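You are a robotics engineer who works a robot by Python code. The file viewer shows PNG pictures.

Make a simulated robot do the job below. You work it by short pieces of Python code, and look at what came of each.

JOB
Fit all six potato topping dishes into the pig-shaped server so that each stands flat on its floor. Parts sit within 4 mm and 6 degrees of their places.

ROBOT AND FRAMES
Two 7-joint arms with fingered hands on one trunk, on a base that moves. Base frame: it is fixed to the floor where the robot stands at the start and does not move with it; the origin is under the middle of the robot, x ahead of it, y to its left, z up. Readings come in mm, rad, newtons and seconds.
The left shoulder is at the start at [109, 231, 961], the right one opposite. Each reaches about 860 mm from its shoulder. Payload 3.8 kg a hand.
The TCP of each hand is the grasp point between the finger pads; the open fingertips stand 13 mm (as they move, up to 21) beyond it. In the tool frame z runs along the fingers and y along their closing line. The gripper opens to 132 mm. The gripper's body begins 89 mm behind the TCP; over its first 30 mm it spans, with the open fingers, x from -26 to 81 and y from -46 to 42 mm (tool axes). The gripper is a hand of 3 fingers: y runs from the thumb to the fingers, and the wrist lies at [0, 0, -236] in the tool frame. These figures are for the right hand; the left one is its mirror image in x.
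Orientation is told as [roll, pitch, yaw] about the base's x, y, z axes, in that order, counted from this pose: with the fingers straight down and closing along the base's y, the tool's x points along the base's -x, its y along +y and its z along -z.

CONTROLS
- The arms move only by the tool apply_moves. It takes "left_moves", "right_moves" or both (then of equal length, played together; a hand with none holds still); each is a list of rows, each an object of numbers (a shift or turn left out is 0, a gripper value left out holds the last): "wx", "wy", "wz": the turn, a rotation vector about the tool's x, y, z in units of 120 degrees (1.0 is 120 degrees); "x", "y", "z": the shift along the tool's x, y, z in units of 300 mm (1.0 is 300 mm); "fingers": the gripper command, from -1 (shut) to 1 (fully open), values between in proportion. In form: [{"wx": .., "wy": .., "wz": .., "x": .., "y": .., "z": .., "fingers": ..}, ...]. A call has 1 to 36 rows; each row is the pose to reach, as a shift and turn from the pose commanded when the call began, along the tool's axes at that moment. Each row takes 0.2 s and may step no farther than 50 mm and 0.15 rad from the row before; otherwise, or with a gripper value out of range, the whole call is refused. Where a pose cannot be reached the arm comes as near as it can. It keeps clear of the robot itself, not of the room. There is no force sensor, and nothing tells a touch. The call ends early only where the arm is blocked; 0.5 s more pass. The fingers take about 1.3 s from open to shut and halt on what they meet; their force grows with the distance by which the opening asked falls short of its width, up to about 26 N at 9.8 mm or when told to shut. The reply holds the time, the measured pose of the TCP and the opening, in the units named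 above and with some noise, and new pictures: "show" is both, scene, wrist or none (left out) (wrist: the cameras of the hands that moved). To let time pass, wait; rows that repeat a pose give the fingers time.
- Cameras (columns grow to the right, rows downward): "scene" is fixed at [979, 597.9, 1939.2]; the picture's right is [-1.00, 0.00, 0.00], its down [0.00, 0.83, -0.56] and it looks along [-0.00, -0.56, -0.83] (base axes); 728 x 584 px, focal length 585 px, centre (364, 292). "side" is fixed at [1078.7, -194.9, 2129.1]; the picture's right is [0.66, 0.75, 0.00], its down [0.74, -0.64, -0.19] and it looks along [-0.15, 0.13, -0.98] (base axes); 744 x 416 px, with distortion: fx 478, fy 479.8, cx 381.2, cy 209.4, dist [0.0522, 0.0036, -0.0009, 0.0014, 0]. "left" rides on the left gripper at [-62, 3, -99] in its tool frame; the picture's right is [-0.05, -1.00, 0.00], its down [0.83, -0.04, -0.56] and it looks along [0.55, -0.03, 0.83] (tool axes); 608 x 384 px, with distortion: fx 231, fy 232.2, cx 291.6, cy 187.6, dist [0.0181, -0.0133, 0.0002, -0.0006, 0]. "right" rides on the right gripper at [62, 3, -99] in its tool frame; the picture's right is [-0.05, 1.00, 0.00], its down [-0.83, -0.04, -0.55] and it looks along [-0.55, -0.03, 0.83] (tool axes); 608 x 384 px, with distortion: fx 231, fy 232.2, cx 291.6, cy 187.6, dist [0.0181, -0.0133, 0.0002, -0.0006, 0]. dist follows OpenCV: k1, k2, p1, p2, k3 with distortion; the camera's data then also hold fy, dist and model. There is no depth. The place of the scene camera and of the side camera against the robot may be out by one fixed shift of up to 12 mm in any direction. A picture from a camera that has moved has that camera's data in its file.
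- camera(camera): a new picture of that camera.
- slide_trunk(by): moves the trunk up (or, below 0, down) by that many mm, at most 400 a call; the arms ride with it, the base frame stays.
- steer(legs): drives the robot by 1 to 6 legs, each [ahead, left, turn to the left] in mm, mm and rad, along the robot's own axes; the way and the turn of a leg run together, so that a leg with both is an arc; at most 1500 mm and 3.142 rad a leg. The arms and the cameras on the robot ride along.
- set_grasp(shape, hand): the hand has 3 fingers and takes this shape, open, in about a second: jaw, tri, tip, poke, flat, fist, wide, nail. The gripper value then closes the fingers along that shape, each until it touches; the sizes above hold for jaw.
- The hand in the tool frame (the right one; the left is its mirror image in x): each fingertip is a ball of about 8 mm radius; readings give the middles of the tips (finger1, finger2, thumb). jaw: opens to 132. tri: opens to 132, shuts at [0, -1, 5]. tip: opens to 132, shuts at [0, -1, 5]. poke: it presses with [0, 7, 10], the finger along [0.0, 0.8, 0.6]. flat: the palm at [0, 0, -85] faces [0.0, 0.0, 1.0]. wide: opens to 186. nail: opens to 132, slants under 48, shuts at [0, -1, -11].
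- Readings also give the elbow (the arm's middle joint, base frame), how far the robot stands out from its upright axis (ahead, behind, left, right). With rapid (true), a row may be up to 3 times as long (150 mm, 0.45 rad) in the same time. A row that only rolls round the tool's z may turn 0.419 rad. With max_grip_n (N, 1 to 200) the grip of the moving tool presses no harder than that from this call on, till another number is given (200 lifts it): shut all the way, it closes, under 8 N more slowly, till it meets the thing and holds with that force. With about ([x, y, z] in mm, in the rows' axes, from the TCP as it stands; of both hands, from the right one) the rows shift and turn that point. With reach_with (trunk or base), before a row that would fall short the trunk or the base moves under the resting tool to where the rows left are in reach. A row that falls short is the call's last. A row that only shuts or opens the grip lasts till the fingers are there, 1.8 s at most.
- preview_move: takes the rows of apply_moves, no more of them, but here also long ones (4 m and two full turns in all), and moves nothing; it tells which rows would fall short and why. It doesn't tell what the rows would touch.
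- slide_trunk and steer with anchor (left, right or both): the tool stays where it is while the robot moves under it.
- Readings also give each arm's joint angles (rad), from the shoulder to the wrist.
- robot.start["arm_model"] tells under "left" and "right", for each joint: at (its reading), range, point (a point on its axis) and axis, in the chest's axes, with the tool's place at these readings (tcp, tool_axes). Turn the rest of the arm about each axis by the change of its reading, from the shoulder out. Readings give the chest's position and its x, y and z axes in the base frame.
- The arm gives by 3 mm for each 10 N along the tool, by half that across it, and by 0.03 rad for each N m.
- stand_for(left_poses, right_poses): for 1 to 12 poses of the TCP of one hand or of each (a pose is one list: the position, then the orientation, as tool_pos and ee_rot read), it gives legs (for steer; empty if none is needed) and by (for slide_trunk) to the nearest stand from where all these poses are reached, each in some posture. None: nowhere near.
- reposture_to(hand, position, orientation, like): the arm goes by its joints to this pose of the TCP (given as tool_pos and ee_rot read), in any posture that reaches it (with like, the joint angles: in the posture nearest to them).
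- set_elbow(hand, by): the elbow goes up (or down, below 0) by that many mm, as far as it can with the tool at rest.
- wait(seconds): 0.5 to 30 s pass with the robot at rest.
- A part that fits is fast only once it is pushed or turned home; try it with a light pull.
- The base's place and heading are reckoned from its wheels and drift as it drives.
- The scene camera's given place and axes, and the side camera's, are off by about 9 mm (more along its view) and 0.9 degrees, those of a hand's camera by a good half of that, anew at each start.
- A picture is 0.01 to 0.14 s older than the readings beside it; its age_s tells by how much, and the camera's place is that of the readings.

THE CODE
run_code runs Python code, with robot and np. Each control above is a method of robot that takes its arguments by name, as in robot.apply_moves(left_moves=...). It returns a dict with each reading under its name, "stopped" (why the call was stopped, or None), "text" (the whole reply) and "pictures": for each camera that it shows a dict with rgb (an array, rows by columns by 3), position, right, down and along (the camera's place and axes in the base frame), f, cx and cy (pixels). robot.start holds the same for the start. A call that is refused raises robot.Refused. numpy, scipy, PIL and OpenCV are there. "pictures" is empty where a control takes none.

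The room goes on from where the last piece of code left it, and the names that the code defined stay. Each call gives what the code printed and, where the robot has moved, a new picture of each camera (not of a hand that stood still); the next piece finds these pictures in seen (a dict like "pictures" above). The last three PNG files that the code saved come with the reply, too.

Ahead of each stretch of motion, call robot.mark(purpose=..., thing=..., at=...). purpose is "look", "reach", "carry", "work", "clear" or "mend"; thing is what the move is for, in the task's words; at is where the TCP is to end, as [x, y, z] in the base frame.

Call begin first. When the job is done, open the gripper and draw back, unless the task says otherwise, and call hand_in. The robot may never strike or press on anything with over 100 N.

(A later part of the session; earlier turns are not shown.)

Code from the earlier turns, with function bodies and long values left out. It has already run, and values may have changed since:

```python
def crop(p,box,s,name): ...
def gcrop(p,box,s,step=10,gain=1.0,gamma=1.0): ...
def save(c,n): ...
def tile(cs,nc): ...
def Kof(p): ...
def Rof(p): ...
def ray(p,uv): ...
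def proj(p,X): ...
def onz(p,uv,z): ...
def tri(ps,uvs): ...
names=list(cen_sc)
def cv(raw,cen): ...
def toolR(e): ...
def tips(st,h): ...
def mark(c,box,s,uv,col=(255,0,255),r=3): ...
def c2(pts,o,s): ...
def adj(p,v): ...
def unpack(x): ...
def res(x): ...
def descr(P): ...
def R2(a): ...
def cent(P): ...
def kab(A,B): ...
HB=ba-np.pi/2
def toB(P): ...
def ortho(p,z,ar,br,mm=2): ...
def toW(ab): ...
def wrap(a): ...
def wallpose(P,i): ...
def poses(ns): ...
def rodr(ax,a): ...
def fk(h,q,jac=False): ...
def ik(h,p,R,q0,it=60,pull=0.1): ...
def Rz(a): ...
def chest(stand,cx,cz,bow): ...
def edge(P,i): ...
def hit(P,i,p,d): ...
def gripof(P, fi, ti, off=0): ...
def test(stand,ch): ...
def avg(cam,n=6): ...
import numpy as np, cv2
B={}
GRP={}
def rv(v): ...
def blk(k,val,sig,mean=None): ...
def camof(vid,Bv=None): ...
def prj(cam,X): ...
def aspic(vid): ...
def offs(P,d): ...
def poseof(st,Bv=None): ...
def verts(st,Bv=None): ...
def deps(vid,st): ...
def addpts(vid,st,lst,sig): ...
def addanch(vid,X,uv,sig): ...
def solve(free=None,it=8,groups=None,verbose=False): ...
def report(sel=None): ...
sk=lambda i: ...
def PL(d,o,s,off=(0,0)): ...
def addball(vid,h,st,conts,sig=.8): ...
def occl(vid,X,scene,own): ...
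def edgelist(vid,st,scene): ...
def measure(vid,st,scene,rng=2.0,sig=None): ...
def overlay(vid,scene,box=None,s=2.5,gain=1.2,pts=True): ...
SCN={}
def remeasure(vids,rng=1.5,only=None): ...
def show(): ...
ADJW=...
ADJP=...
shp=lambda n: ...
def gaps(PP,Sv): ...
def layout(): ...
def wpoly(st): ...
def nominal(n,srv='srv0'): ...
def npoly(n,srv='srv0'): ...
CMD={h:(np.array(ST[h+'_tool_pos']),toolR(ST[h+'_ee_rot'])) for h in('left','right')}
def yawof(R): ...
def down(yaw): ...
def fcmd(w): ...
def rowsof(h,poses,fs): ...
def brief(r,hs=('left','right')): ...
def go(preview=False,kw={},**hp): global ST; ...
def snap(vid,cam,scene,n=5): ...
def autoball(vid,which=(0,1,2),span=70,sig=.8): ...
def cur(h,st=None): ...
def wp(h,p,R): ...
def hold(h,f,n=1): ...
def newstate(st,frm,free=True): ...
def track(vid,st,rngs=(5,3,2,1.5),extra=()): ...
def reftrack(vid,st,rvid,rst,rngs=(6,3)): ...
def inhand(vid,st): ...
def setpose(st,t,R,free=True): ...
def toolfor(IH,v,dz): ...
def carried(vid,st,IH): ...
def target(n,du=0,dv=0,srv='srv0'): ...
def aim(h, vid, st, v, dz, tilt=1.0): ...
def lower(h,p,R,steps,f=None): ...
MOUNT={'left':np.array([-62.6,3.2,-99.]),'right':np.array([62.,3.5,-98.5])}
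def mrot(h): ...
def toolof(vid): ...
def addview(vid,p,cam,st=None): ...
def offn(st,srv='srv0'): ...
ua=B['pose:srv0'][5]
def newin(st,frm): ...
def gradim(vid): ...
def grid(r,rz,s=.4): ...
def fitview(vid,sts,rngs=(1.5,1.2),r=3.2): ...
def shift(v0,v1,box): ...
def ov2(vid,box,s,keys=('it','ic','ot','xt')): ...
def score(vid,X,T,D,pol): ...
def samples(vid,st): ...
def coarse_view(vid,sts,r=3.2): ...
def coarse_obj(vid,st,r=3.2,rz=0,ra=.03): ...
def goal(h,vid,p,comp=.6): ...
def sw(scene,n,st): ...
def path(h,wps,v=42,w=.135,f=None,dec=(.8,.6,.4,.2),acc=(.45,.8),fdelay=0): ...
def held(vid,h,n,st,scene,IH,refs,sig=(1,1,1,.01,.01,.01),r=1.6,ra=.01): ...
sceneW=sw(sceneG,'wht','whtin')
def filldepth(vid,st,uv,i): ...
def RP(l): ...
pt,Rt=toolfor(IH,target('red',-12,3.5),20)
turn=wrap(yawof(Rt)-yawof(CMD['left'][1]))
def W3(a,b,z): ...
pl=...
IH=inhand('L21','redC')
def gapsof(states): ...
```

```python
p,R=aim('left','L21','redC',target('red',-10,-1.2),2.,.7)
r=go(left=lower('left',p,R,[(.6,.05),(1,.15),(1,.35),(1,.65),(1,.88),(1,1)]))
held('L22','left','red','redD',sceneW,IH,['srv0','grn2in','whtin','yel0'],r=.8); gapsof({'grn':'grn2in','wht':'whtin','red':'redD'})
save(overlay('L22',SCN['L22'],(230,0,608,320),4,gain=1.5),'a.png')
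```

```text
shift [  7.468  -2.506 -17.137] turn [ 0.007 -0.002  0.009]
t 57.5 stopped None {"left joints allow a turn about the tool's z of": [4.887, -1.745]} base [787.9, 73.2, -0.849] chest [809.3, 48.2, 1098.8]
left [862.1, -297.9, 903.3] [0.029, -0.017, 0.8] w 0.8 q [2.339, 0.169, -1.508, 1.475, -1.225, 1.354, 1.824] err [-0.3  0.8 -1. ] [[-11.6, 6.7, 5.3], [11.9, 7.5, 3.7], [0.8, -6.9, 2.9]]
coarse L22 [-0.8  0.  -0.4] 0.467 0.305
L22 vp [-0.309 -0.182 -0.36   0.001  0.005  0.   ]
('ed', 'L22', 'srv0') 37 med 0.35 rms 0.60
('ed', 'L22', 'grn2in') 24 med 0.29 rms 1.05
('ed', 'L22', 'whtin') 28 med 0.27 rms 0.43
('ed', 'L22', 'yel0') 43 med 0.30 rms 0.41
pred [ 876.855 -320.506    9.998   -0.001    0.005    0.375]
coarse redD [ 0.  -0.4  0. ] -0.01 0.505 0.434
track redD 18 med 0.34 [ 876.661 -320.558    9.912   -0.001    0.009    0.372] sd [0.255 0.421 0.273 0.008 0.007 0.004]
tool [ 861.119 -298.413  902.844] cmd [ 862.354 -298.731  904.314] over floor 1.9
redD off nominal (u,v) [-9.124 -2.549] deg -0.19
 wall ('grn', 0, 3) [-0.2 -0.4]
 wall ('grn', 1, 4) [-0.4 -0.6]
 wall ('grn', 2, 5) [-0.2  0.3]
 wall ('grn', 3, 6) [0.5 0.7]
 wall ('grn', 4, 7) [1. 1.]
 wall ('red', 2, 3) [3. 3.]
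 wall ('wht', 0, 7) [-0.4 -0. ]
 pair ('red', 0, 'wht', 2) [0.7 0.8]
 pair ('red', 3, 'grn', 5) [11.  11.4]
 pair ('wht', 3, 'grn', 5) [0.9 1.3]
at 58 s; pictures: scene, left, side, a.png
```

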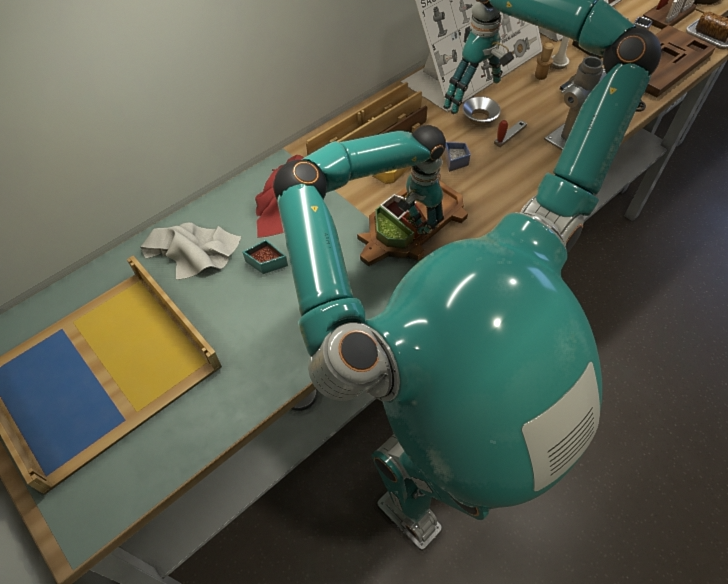

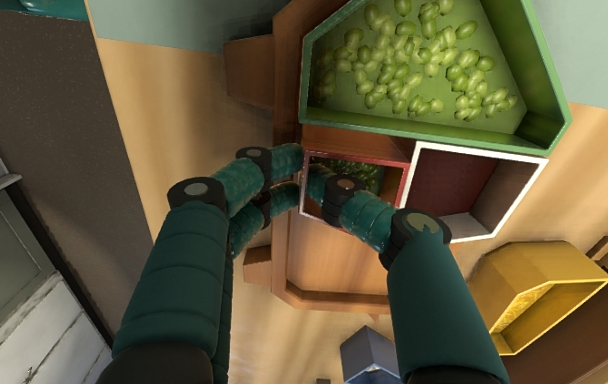

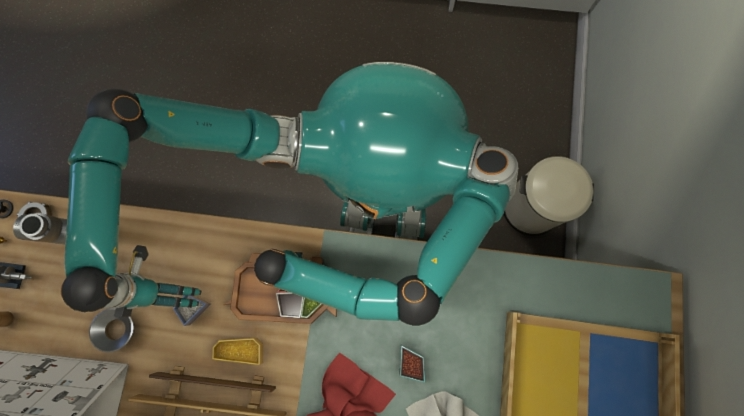

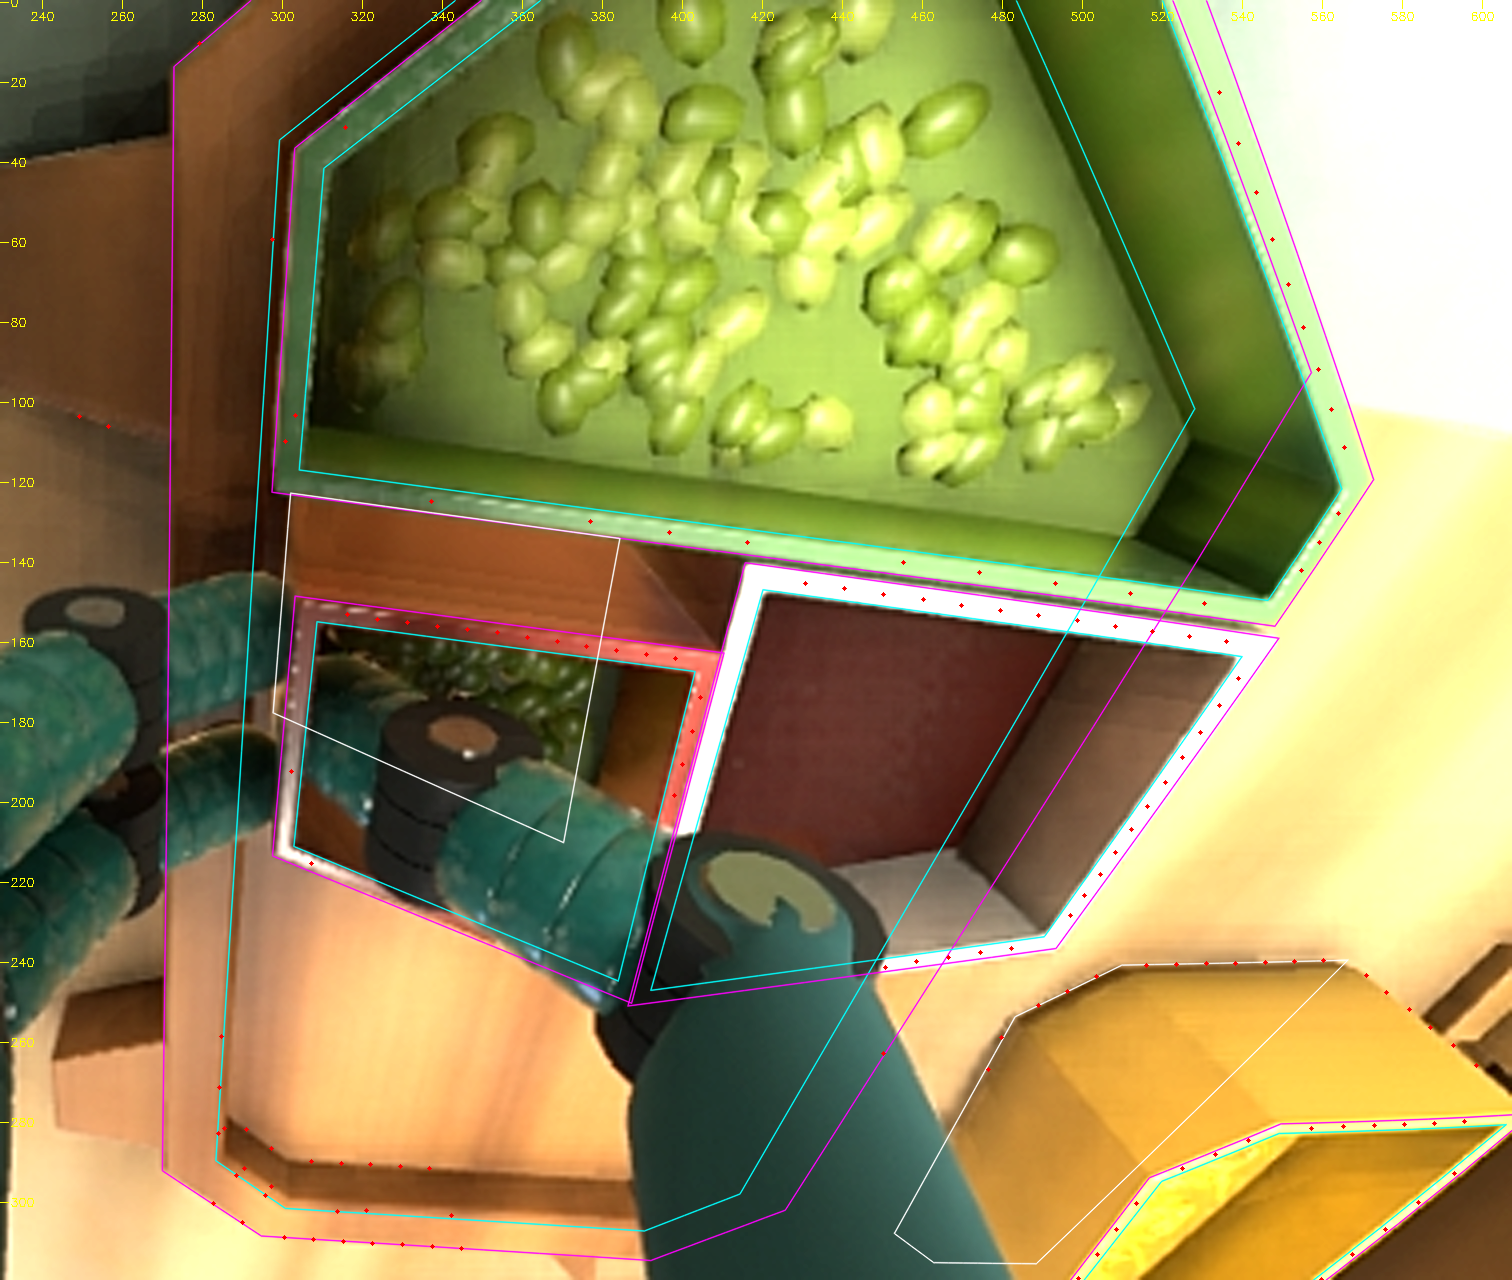

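```python
p,R=aim('left','L22','redD',target('red',1.2,.6),-.8,.6)
r=go(left=lower('left',p,R,[(.4,0),(.8,.1),(1,.3),(1,.7),(1,1)]))
held('L23','left','red','redE',sceneW,IH,['srv0','grn2in','whtin','yel0'],r=.8); gapsof({'grn':'grn2in','wht':'whtin','red':'redE'})
save(overlay('L23',SCN['L23'],(230,0,608,320),4,gain=1.5),'a.png')
```

```text
shift [ 4.708  9.529 -2.796] turn [ 0.    -0.005  0.003]
t 58.6 stopped None {"left joints allow a turn about the tool's z of": [4.887, -1.745]} base [787.9, 73.2, -0.849] chest [809.2, 48.3, 1098.8]
left [865.7, -288.4, 901.8] [0.024, -0.024, 0.808] w 0.8 q [2.342, 0.195, -1.513, 1.531, -1.232, 1.346, 1.861] err [-1.4  0.8  0.3] [[-11.6, 6.7, 5.3], [11.9, 7.5, 3.7], [0.8, -6.9, 2.9]]
coarse L23 [ 0.  -1.2  0.4] 0.454 0.299
L23 vp [ 0.169 -1.298  0.845  0.002  0.003  0.   ]
('ed', 'L23', 'srv0') 46 med 0.77 rms 0.85
('ed', 'L23', 'grn2in') 33 med 0.34 rms 1.14
('ed', 'L23', 'whtin') 30 med 0.36 rms 0.45
('ed', 'L23', 'yel0') 44 med 0.33 rms 0.45
pred [ 882.095 -310.525    9.085   -0.002   -0.004    0.384]
coarse redE [ 0.  -0.4 -0.8] 0.0 0.537 0.476
track redE 17 med 0.11 [ 881.92  -310.506    9.29    -0.005   -0.004    0.38 ] sd [0.252 0.405 0.266 0.008 0.006 0.004]
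tool [ 865.861 -288.563  901.768] cmd [ 867.062 -289.202  901.518] over floor 1.3
redE off nominal (u,v) [1.749 0.691] deg 0.25
 wall ('grn', 0, 3) [-0.2 -0.4]
 wall ('grn', 1, 4) [-0.4 -0.6]
 wall ('grn', 2, 5) [-0.2  0.3]
 wall ('grn', 3, 6) [0.5 0.7]
 wall ('grn', 4, 7) [1. 1.]
 wall ('red', 2, 3) [-0.1 -0.5]
 wall ('wht', 0, 7) [-0.4 -0. ]
 pair ('red', 0, 'wht', 2) [3.1 2.7]
 pair ('red', 3, 'grn', 5) [0.7 0.6]
 pair ('wht', 3, 'grn', 5) [0.9 1.3]
at 59 s; pictures: scene, left, side, a.png
```

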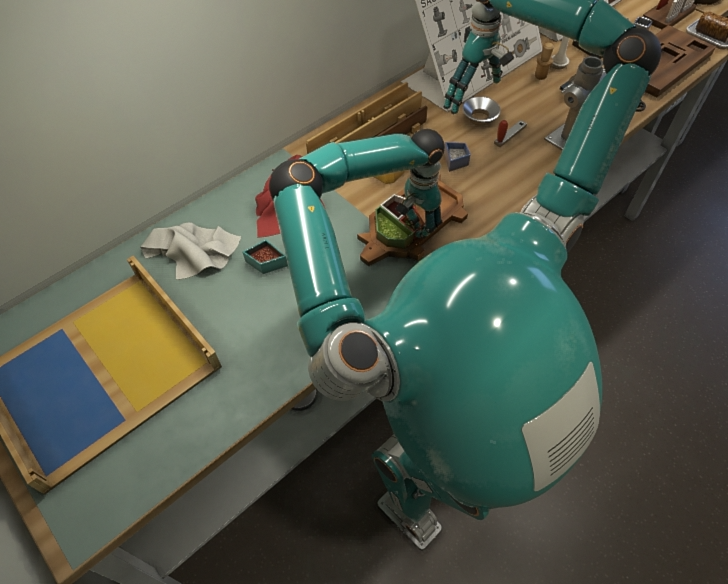

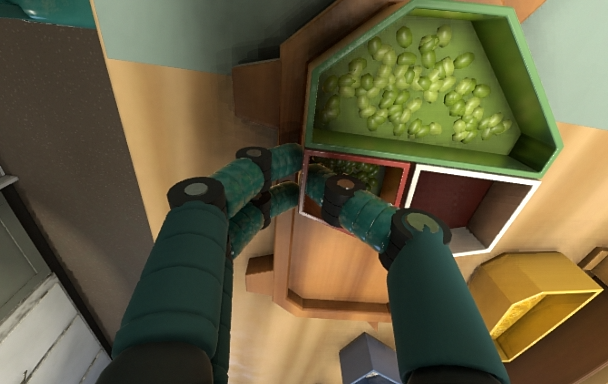

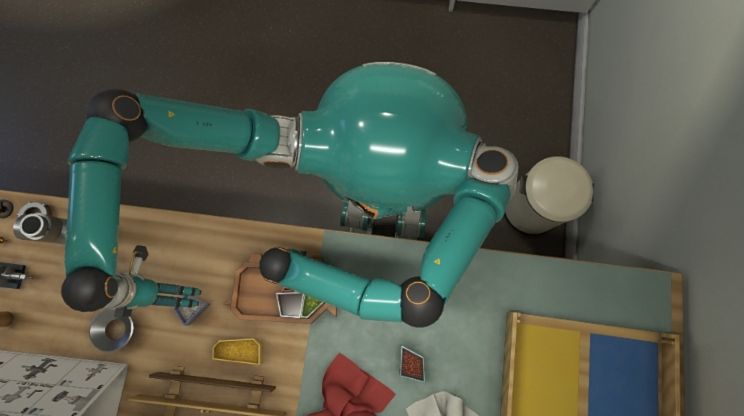

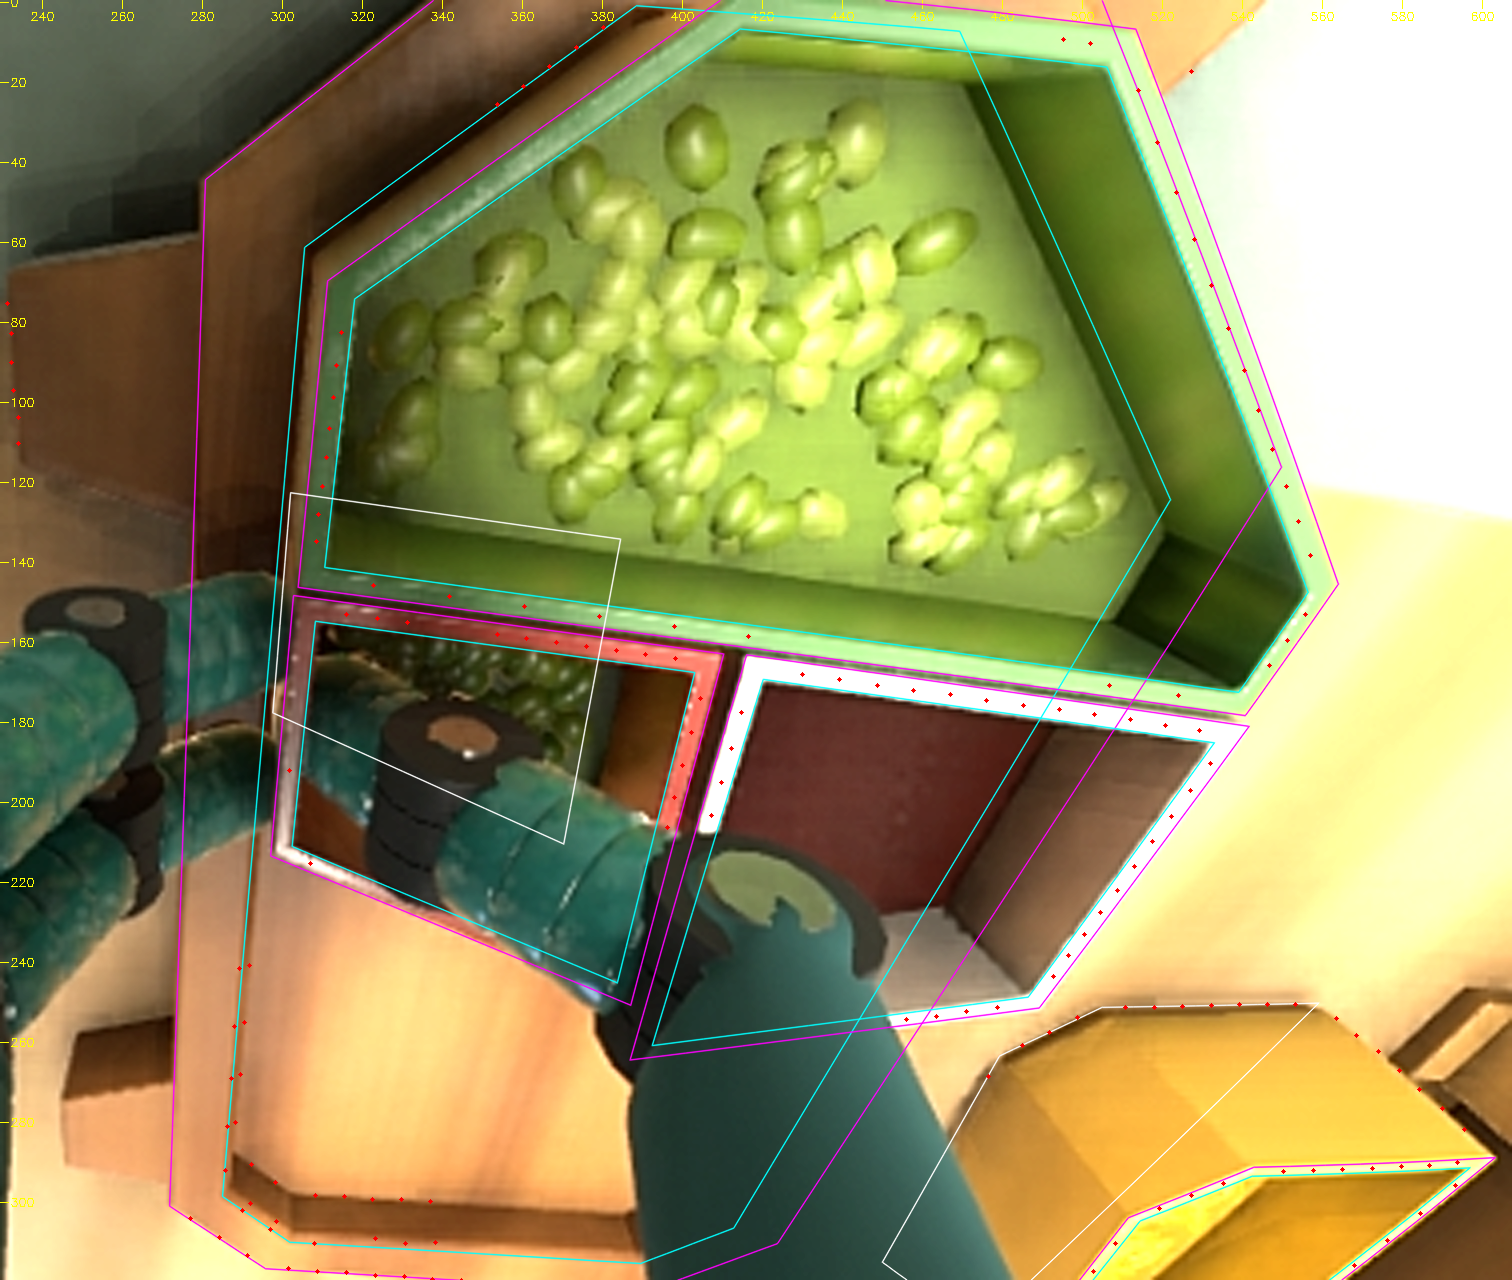

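```python
pc,Rc=CMD['left']; pn=pc+[0,0,-1.2]
robot.mark(purpose="clear",thing="red topping dish",at=[float(pc[0]),float(pc[1]),950.])
r=go(left=([(pn,Rc),(pn,Rc),(pn,Rc)],[-1.,fcmd(16),fcmd(16)]))
newin('redin','redE'); sceneR=sw(sceneW,'red','redin'); snap('L24','left',sceneR,4); fitview('L24',['srv0','grn2in','whtin','yel0']); coarse_obj('L24','redin',1.6,0,.01); track('L24','redin',(1.5,1.2)); offn('redin')
save(overlay('L24',sceneR,(230,0,608,320),4,gain=1.5),'a.png')
gt,yt,_=gripof(wpoly('tea0'),1,None,-8); print('teal',toB(gt),np.degrees(wrap(yt-HB)),(cent(wpoly('tea0'))-gt)@R2(yt))
gb,yb,wb=gripof(wpoly('blu0'),1,3,0); print('blue',toB(gb),np.degrees(wrap(yb-HB)),wb,(cent(wpoly('blu0'))-gb)@R2(yb))
p0=CMD['left'][0]; tl=wrap(yt-yawof(CMD['left'][1])); tr=wrap(yb-yawof(CMD['right'][1])); print(tl,tr)
CMD['right']=(CMD['right'][0],CMD['right'][1])
pl=path('left',[[p0[0],p0[1],940,0],[*(p0[:2]*.75+gt*.25),975,tl*.25],[*(p0[:2]*.15+gt*.85),972,tl*.85],[*gt,945,tl,down(yt)]],v=44,f=fcmd(24),fdelay=4)
q0=CMD['right'][0]; pr=path('right',[[*(q0[:2]*.3+gb*.7),1010,tr*.7],[*gb,945,tr,down(yb)]],w=.142,f=fcmd(84),acc=(.6,),dec=(.7,.35))
r=go(True,left=pl,right=pr); print(len(pl[0]),len(pr[0]))
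```

```text
t 60.5 stopped None {"left joints allow a turn about the tool's z of": [4.887, -1.745]} base [787.9, 73.2, -0.849] chest [809.0, 48.8, 1098.9]
left [864.3, -288.2, 903.9] [0.018, -0.019, 0.806] w 18.7 q [2.344, 0.195, -1.513, 1.534, -1.234, 1.342, 1.864] err [-2.8  1.   3.6] [[-11.3, 16.2, 5.3], [11.2, 16.0, 5.3], [-0.1, -19.5, 4.2]]
coarse L24 [-0.8  0.4 -0.8] 0.457 0.304
L24 vp [-0.403  0.349 -0.74  -0.     0.004  0.001]
('ed', 'L24', 'srv0') 59 med 0.55 rms 0.90
('ed', 'L24', 'grn2in') 28 med 0.32 rms 1.42
('ed', 'L24', 'whtin') 27 med 0.33 rms 0.76
('ed', 'L24', 'yel0') 41 med 0.33 rms 0.48
coarse redin [ 0.4 -0.8  0. ] 0.0 0.505 0.391
track redin 19 med 0.93 [ 882.315 -310.91     0.029   -0.       0.       0.383] sd [0.075 0.092 0.049 0.001 0.001 0.004]
redin off nominal (u,v) [1.735 0.126] deg 0.44
teal [[979.918 736.58 ]] -176.16201618013793 [ -0.706 -26.621]
blue [[917.255 194.654]] 149.4042941624891 53.818871217547205 [ 0.191 -2.017]
1.5605739910147651 2.6171563032277687
20 every row is in reach
left fingertips at the last pose, as now bent (base frame): [[1181.0, -245.0, 939.0], [1198.0, -262.0, 939.0], [1214.0, -229.0, 940.0]]
right fingertips at the last pose, as now bent (base frame): [[685.0, -582.0, 939.0], [680.0, -559.0, 939.0], [829.0, -542.0, 940.0]]
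16 20
at 60 s; pictures: scene, left, side, a.png
```

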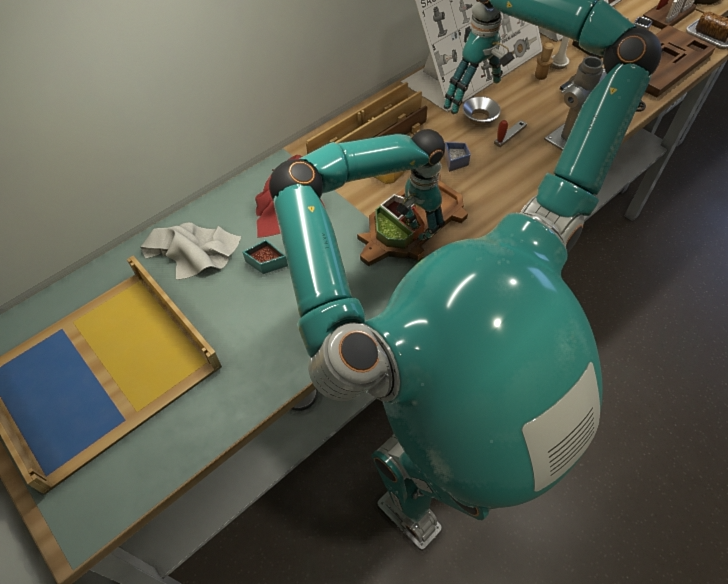

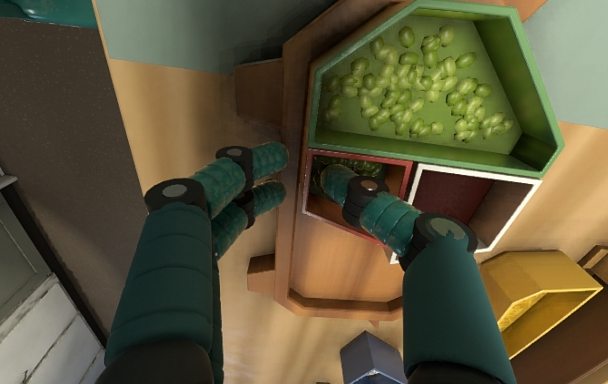

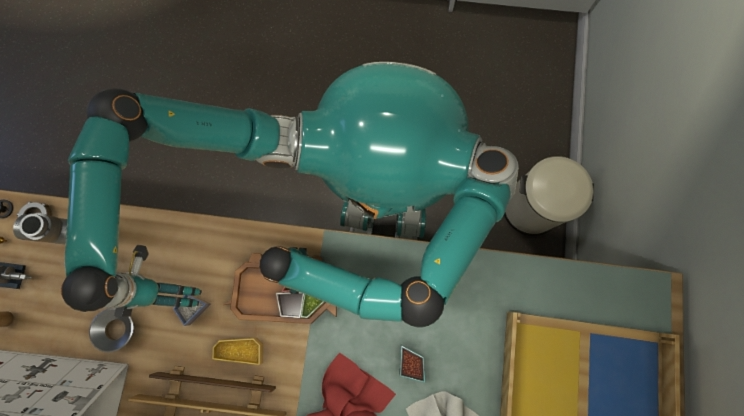

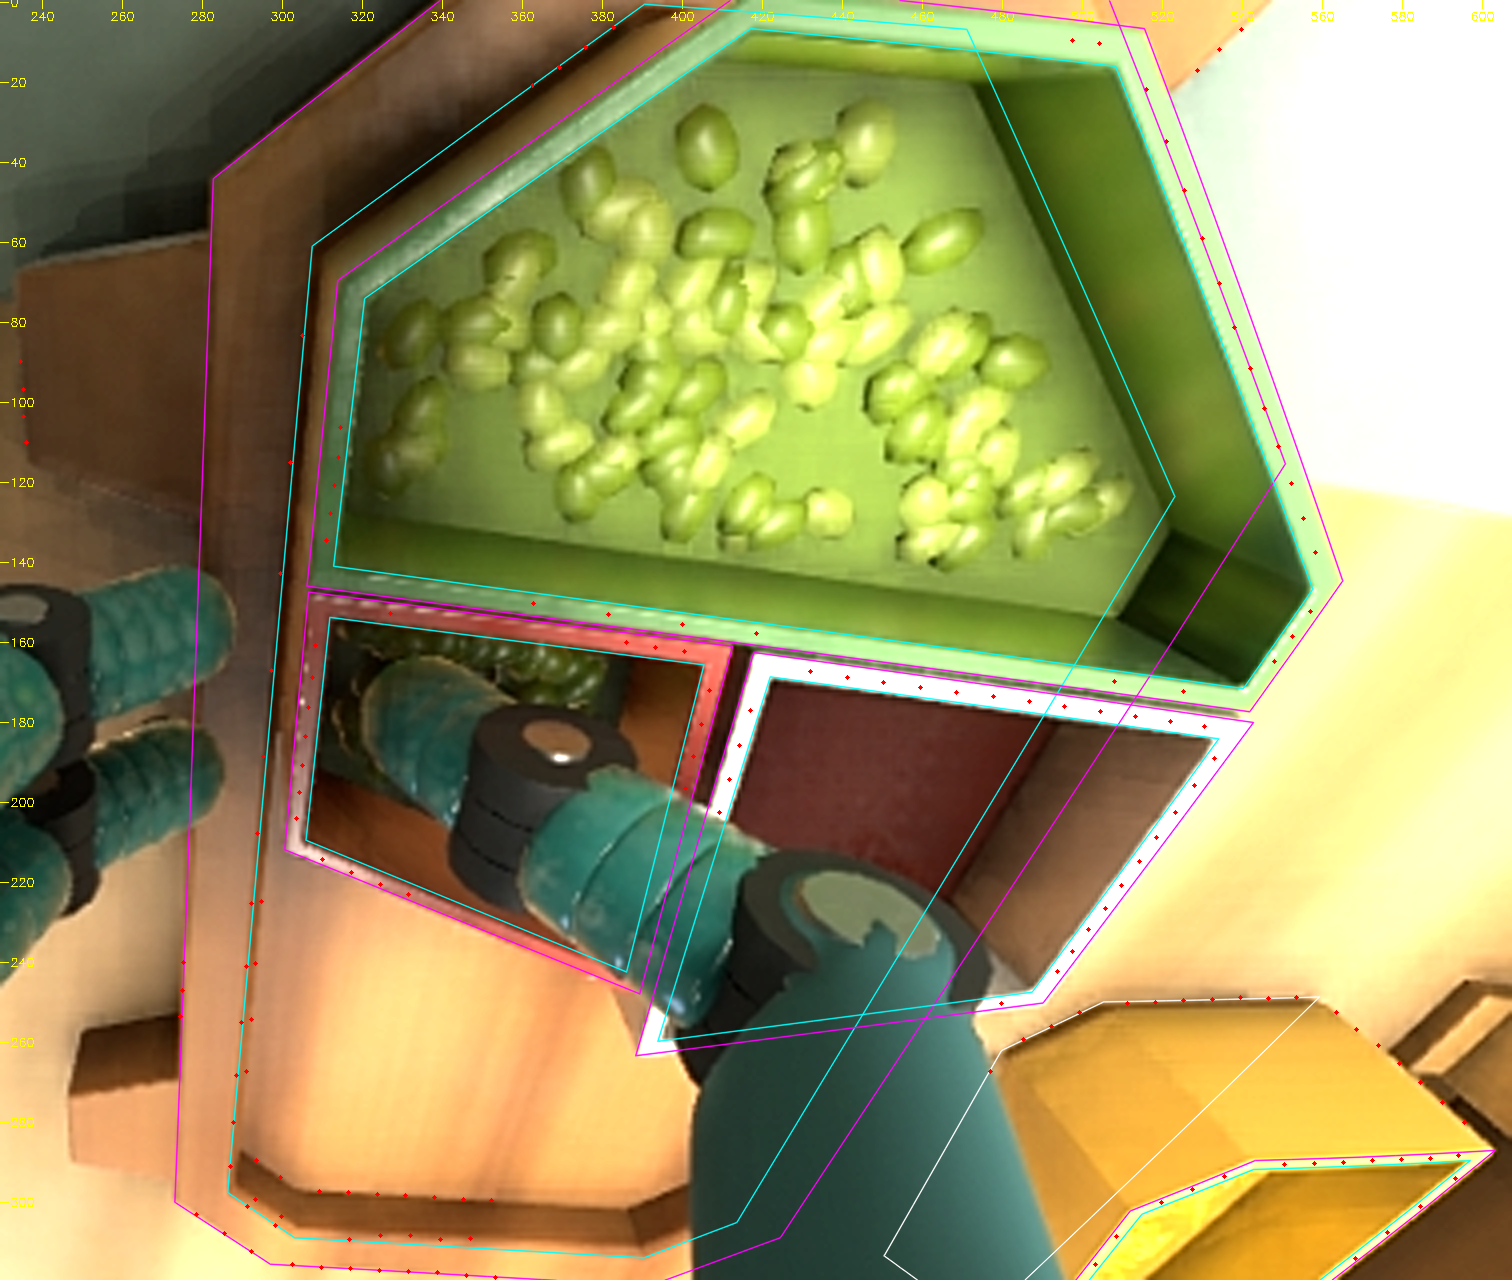

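```python
print(toolof('L24')[0],toolof('L23')[0]); GRP.pop(('ed','L24','redin'))
robot.mark(purpose="reach",thing="blue topping dish (right hand), teal topping dish (left hand)",at=[float(gb[0]),float(gb[1]),891.])
r=go(left=pl,right=pr)
snap('L25','left',sceneR,4); snap('R5','right',sceneR,4); snap('sc4','scene',sceneR,6); snap('sd4','side',sceneR,6)
fitview('L25',['tea0'],r=4); fitview('R5',['blu0','srv0','yel0'],r=5)
save(overlay('L25',sceneR),'a.png'); save(overlay('R5',sceneR),'b.png')
```

```text
[ 865.061 -287.9    902.207] [ 865.861 -288.563  901.768]
t 65.0 stopped None {"left joints allow a turn about the tool's z of": [5.76, -0.698], "right joints allow a turn about the tool's z of": [4.014, -2.269]} base [787.9, 73.2, -0.849] chest [809.3, 48.3, 1098.9]
left [1200.1, -241.2, 945.6] [0.002, -0.003, 2.367] w 22.8 q [2.335, 0.976, -1.768, 1.693, -1.161, 1.325, 2.74] err [-1.6  1.   0.6] [[-11.7, 18.8, 5.3], [12.6, 20.8, 5.3], [0.1, -20.4, 3.1]]
right [753.2, -556.3, 944.9] [0.003, 0.0, 1.767] w 83.5 q [-0.171, 2.196, 0.424, 1.677, -1.047, 1.29, -0.754] err [-2.1 -0.6 -0.1] [[12.3, 49.9, 5.9], [-12.0, 50.2, 4.7], [0.3, -50.8, 4.2]]
coarse L25 [ 0.4 -0.8 -0.4] 0.455 0.334
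L25 vp [ 0.378 -0.626 -0.365 -0.001  0.    -0.001]
('ed', 'L25', 'tea0') 32 med 0.24 rms 0.50
coarse R5 [-0.6  0.2  0.6] 0.435 0.267
R5 vp [-0.09  -0.158 -0.086  0.003  0.002 -0.   ]
('ed', 'R5', 'blu0') 36 med 0.75 rms 1.34
('ed', 'R5', 'srv0') 37 med 0.51 rms 1.33
('ed', 'R5', 'yel0') 54 med 0.76 rms 1.26
at 65 s; pictures: scene, right, left, side, a.png, b.png
```

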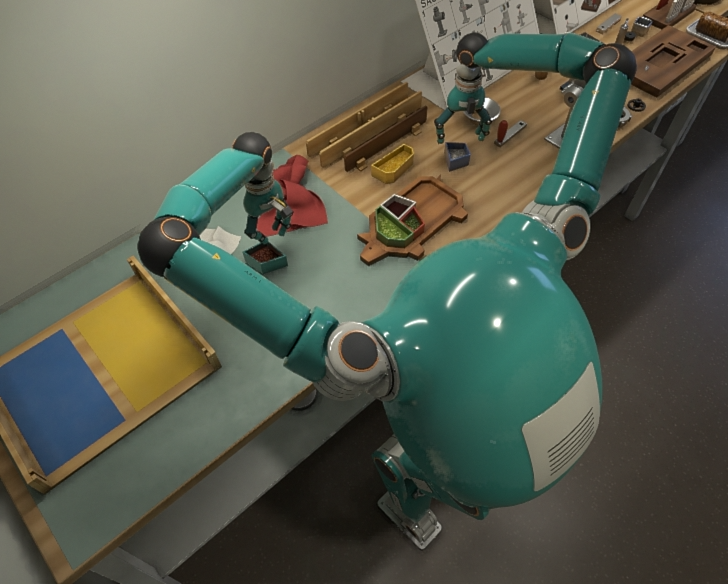

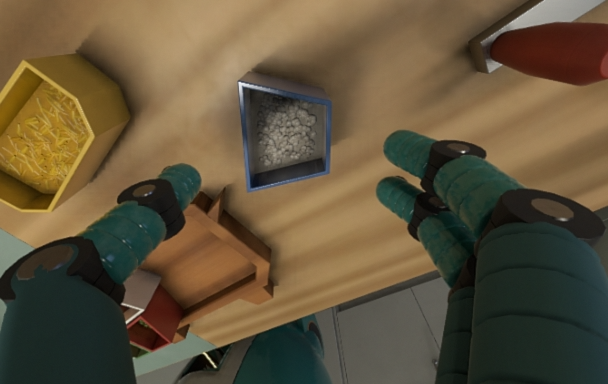

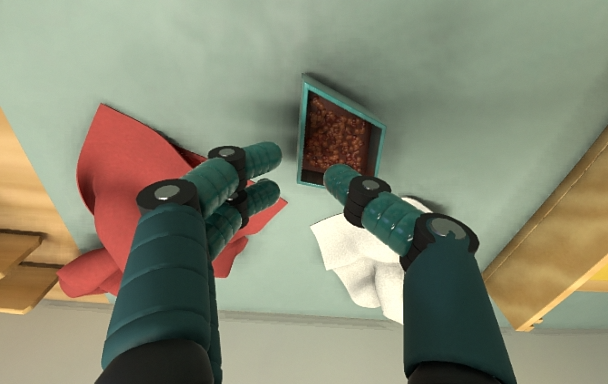

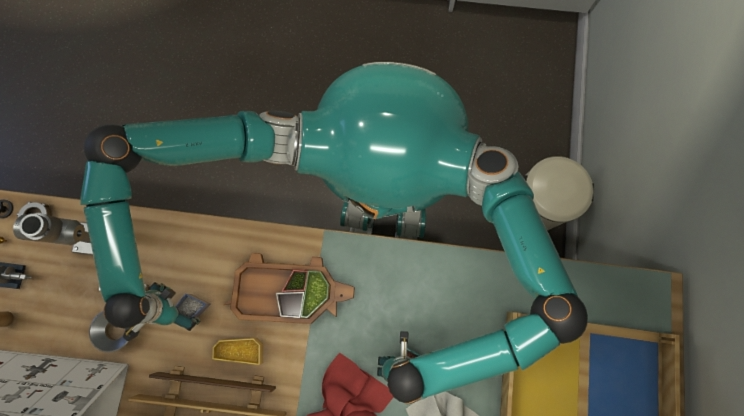

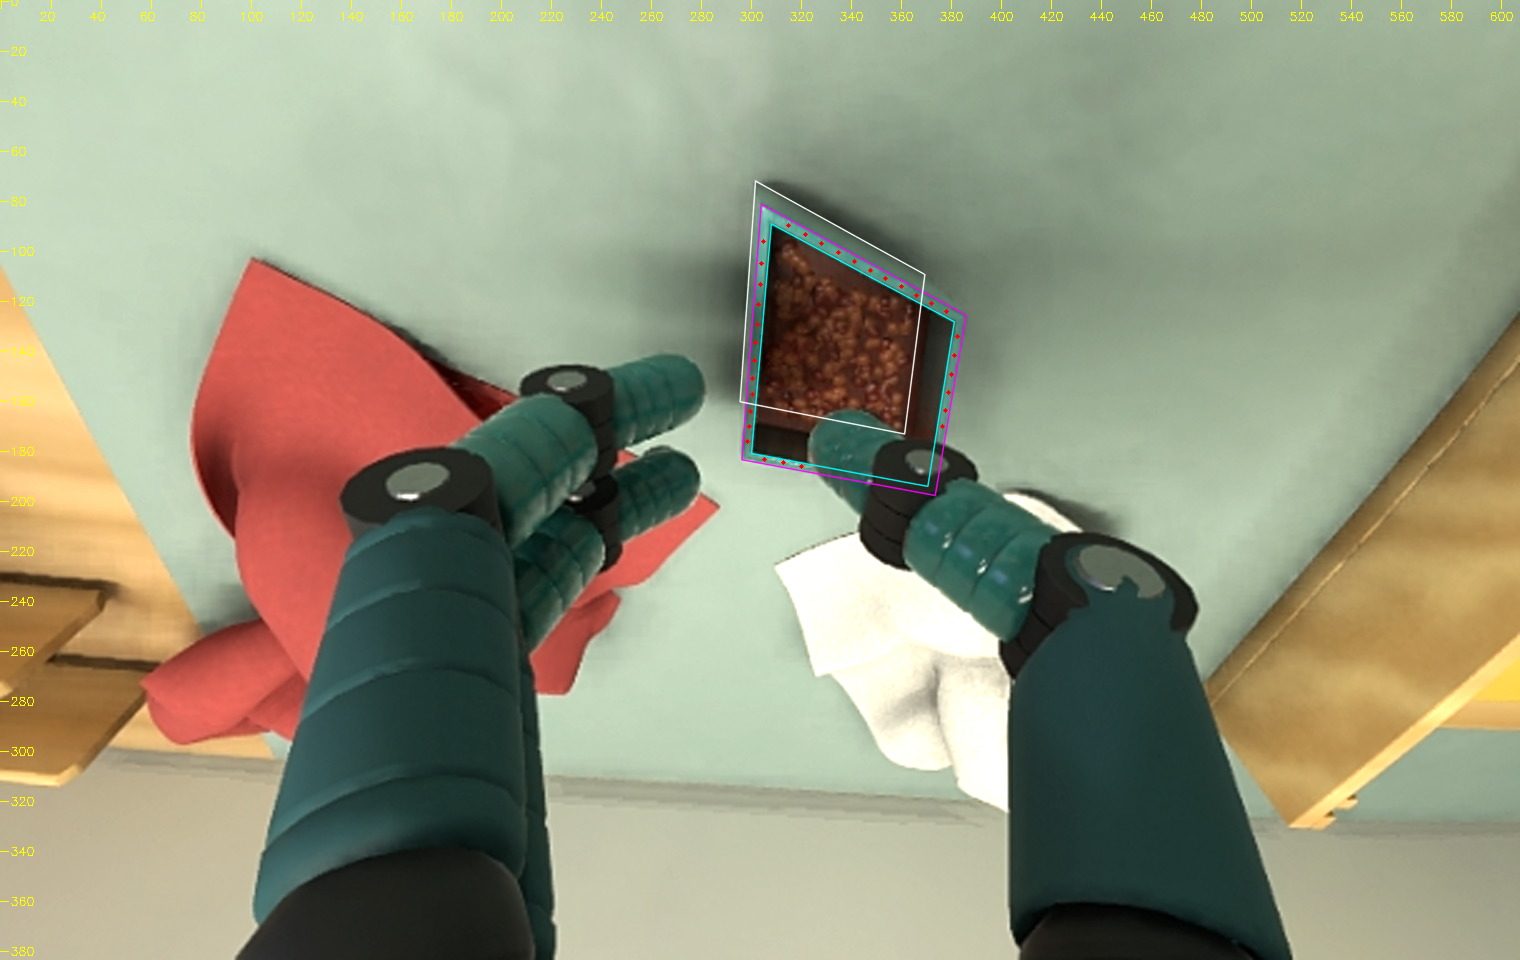

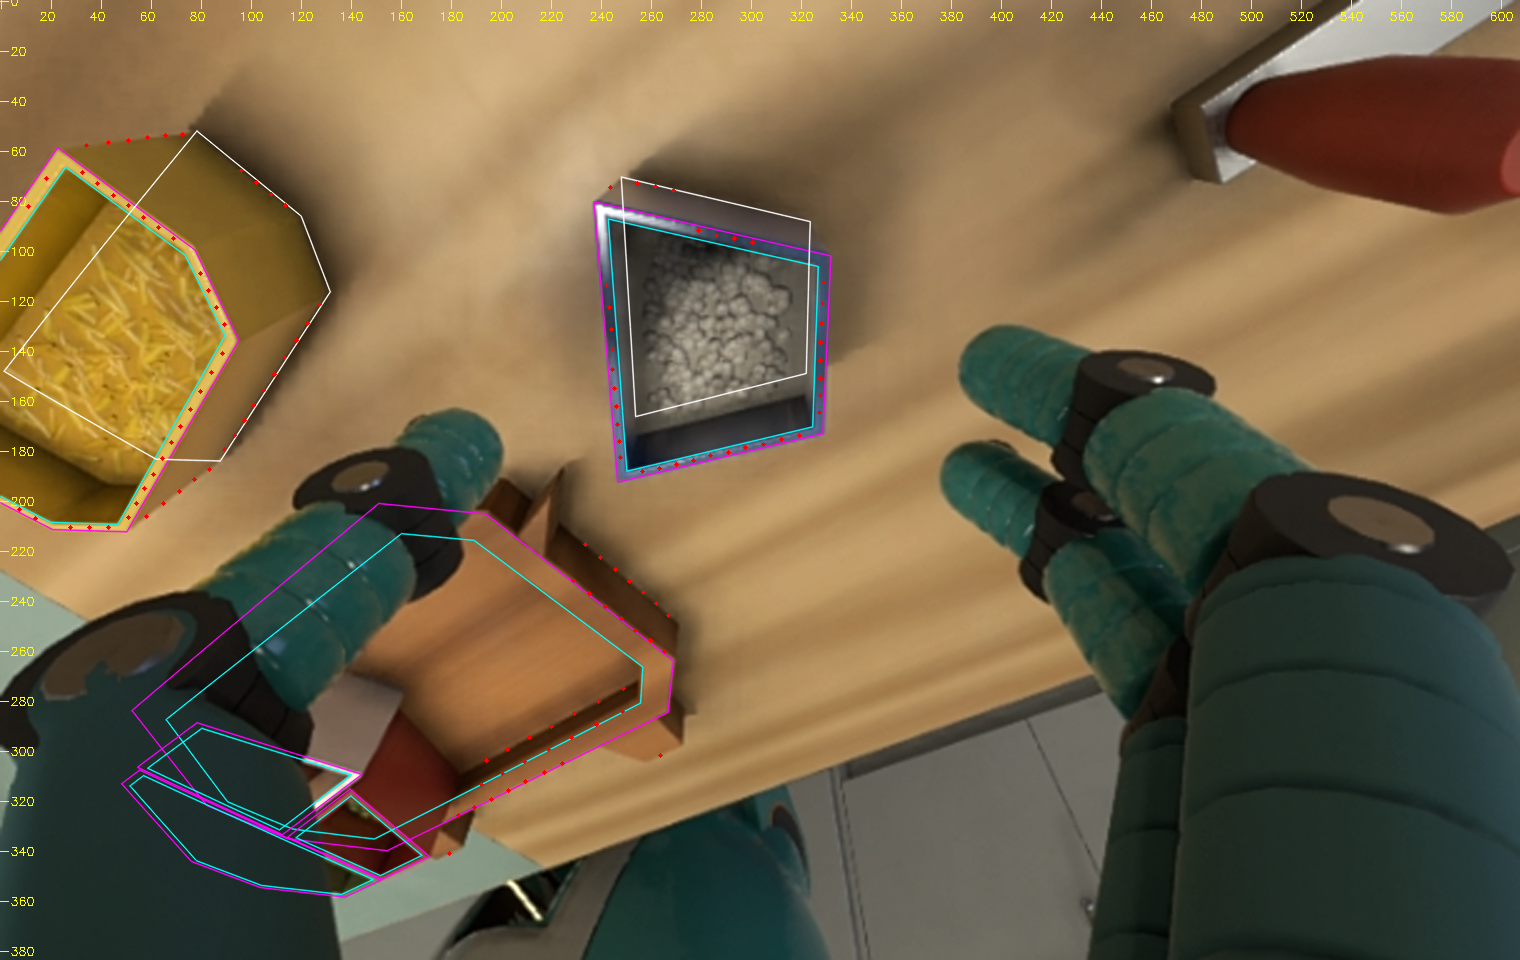

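```python
autoball('R5'); autoball('L25')
for rng in(2,1.5):
    remeasure(['R5'],rng,only=['blu0','srv0','yel0','redin','whtin']); remeasure(['L25'],rng,only=['tea0']); remeasure(['sc4','sd4'],rng,only=['redin']); remeasure(['L24'],rng,only=['redin']); sg=solve(it=3)
report(lambda k:k[1] in('R5','L25') or k[2]=='redin'); print(B['cam:right'],B['cam:left'],B['glob'],B['vp:R5']); LAY=layout(); [offn(s) for s in('grn2in','whtin','redin')]
MROT={h:mrot(h) for h in MOUNT}; print(toolof('R5')[0],toolof('L25')[0])
print('teal fill',filldepth('L25','tea0',c2((780,427),(0,0),2.5),0))
gt,yt,_=gripof(wpoly('tea0'),1,None,-8); gb,yb,wb=gripof(wpoly('blu0'),1,3,0)
pL=goal('left','L25',[*gt,896],.5); pL[2]=896.2; pR=goal('right','R5',[*gb,891],.5); pR[2]=891.5
r=go(left=path('left',[wp('left',pL,down(yt))],v=20,f=fcmd(15)),right=path('right',[wp('right',pR,down(yb))],v=20,f=fcmd(72)))
snap('L26','left',sceneR,3); snap('R6','right',sceneR,3); fitview('L26',['tea0']); fitview('R6',['blu0','srv0','yel0'])
for v,g_,y_ in(('L26',gt,yt),('R6',gb,yb)):
    t,R=toolof(v); print('tool',t,'grip point in tool',R.T@(np.r_[g_,t[2]]-t),wrap(yawof(R)-y_))
save(overlay('L26',sceneR,(160,40,460,280),4.5),'a.png'); save(overlay('R6',sceneR,(160,40,460,280),4.5),'b.png')
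```

```text
('ed', 'L25', 'tea0') 31 med 0.27 rms 0.40
('ed', 'R5', 'blu0') 39 med 0.39 rms 0.74
('ed', 'R5', 'srv0') 37 med 0.38 rms 0.87
('ed', 'R5', 'yel0') 59 med 0.36 rms 1.31
('ball', 'R5', '') 21 med 0.54 rms 0.75
('ball', 'L25', '') 18 med 0.79 rms 1.15
('ed', 'sc4', 'redin') 7 med 1.53 rms 1.76
('ed', 'sd4', 'redin') 4 med 1.82 rms 2.03
('ed', 'L24', 'redin') 19 med 0.71 rms 0.90
[ 1.153  1.193 10.789 -0.006  0.002 -0.   ] [-5.842  0.653 -5.665 -0.001  0.     0.003] [861.858  38.468   2.737  18.851   7.977  14.12    1.935   0.768] [-0.141 -0.018  0.121  0.001  0.002 -0.001]
gaps [0.608 1.568] rms 0.152580268042789
grn2in off nominal (u,v) [0.655 0.457] deg -0.15
whtin off nominal (u,v) [ 0.827 -0.769] deg -0.32
redin off nominal (u,v) [1.708 0.169] deg 0.50
[ 753.921 -556.535  944.021] [1199.813 -241.496  943.976]
teal fill 19.84285407282266
t 66.3 stopped None {"left joints allow a turn about the tool's z of": [5.76, -0.524], "right joints allow a turn about the tool's z of": [4.014, -2.269]} base [787.9, 73.2, -0.849] chest [809.2, 48.3, 1098.9]
left [1202.2, -242.6, 896.2] [0.0, -0.004, 2.367] w 15.7 q [2.257, 0.951, -1.799, 1.707, -1.232, 1.241, 2.763] err [-0.6 -0.1  0. ] [[-12.0, 15.2, 4.6], [12.4, 14.7, 5.8], [0.6, -15.7, 4.4]]
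right [756.0, -555.0, 887.9] [-0.002, -0.003, 1.772] w 71.2 q [-0.319, 2.234, 0.41, 1.705, -1.045, 1.105, -0.763] err [-0.   0.5 -3.6] [[11.6, 43.3, 5.0], [-11.7, 42.5, 5.0], [-0.3, -45.0, 3.3]]
coarse L26 [ 0.4 -0.8 -1.6] 0.45 0.301
L26 vp [ 0.524 -1.139 -1.646 -0.     0.001  0.001]
('ed', 'L26', 'tea0') 34 med 0.39 rms 0.69
coarse R6 [-0.4 -0.8  0.4] 0.421 0.272
R6 vp [-0.915 -0.528 -0.229  0.002 -0.003 -0.001]
('ed', 'R6', 'blu0') 45 med 1.00 rms 1.06
('ed', 'R6', 'srv0') 34 med 0.39 rms 1.00
('ed', 'R6', 'yel0') 7 med 0.97 rms 1.03
tool [1201.911 -242.183  894.841] grip point in tool [-0.045  0.014  0.   ] -0.004763726377386757
tool [ 755.187 -555.257  888.152] grip point in tool [ 0.63  -0.034 -0.   ] -0.0004959116244789286
at 66 s; pictures: scene, right, left, side, a.png, b.png
```

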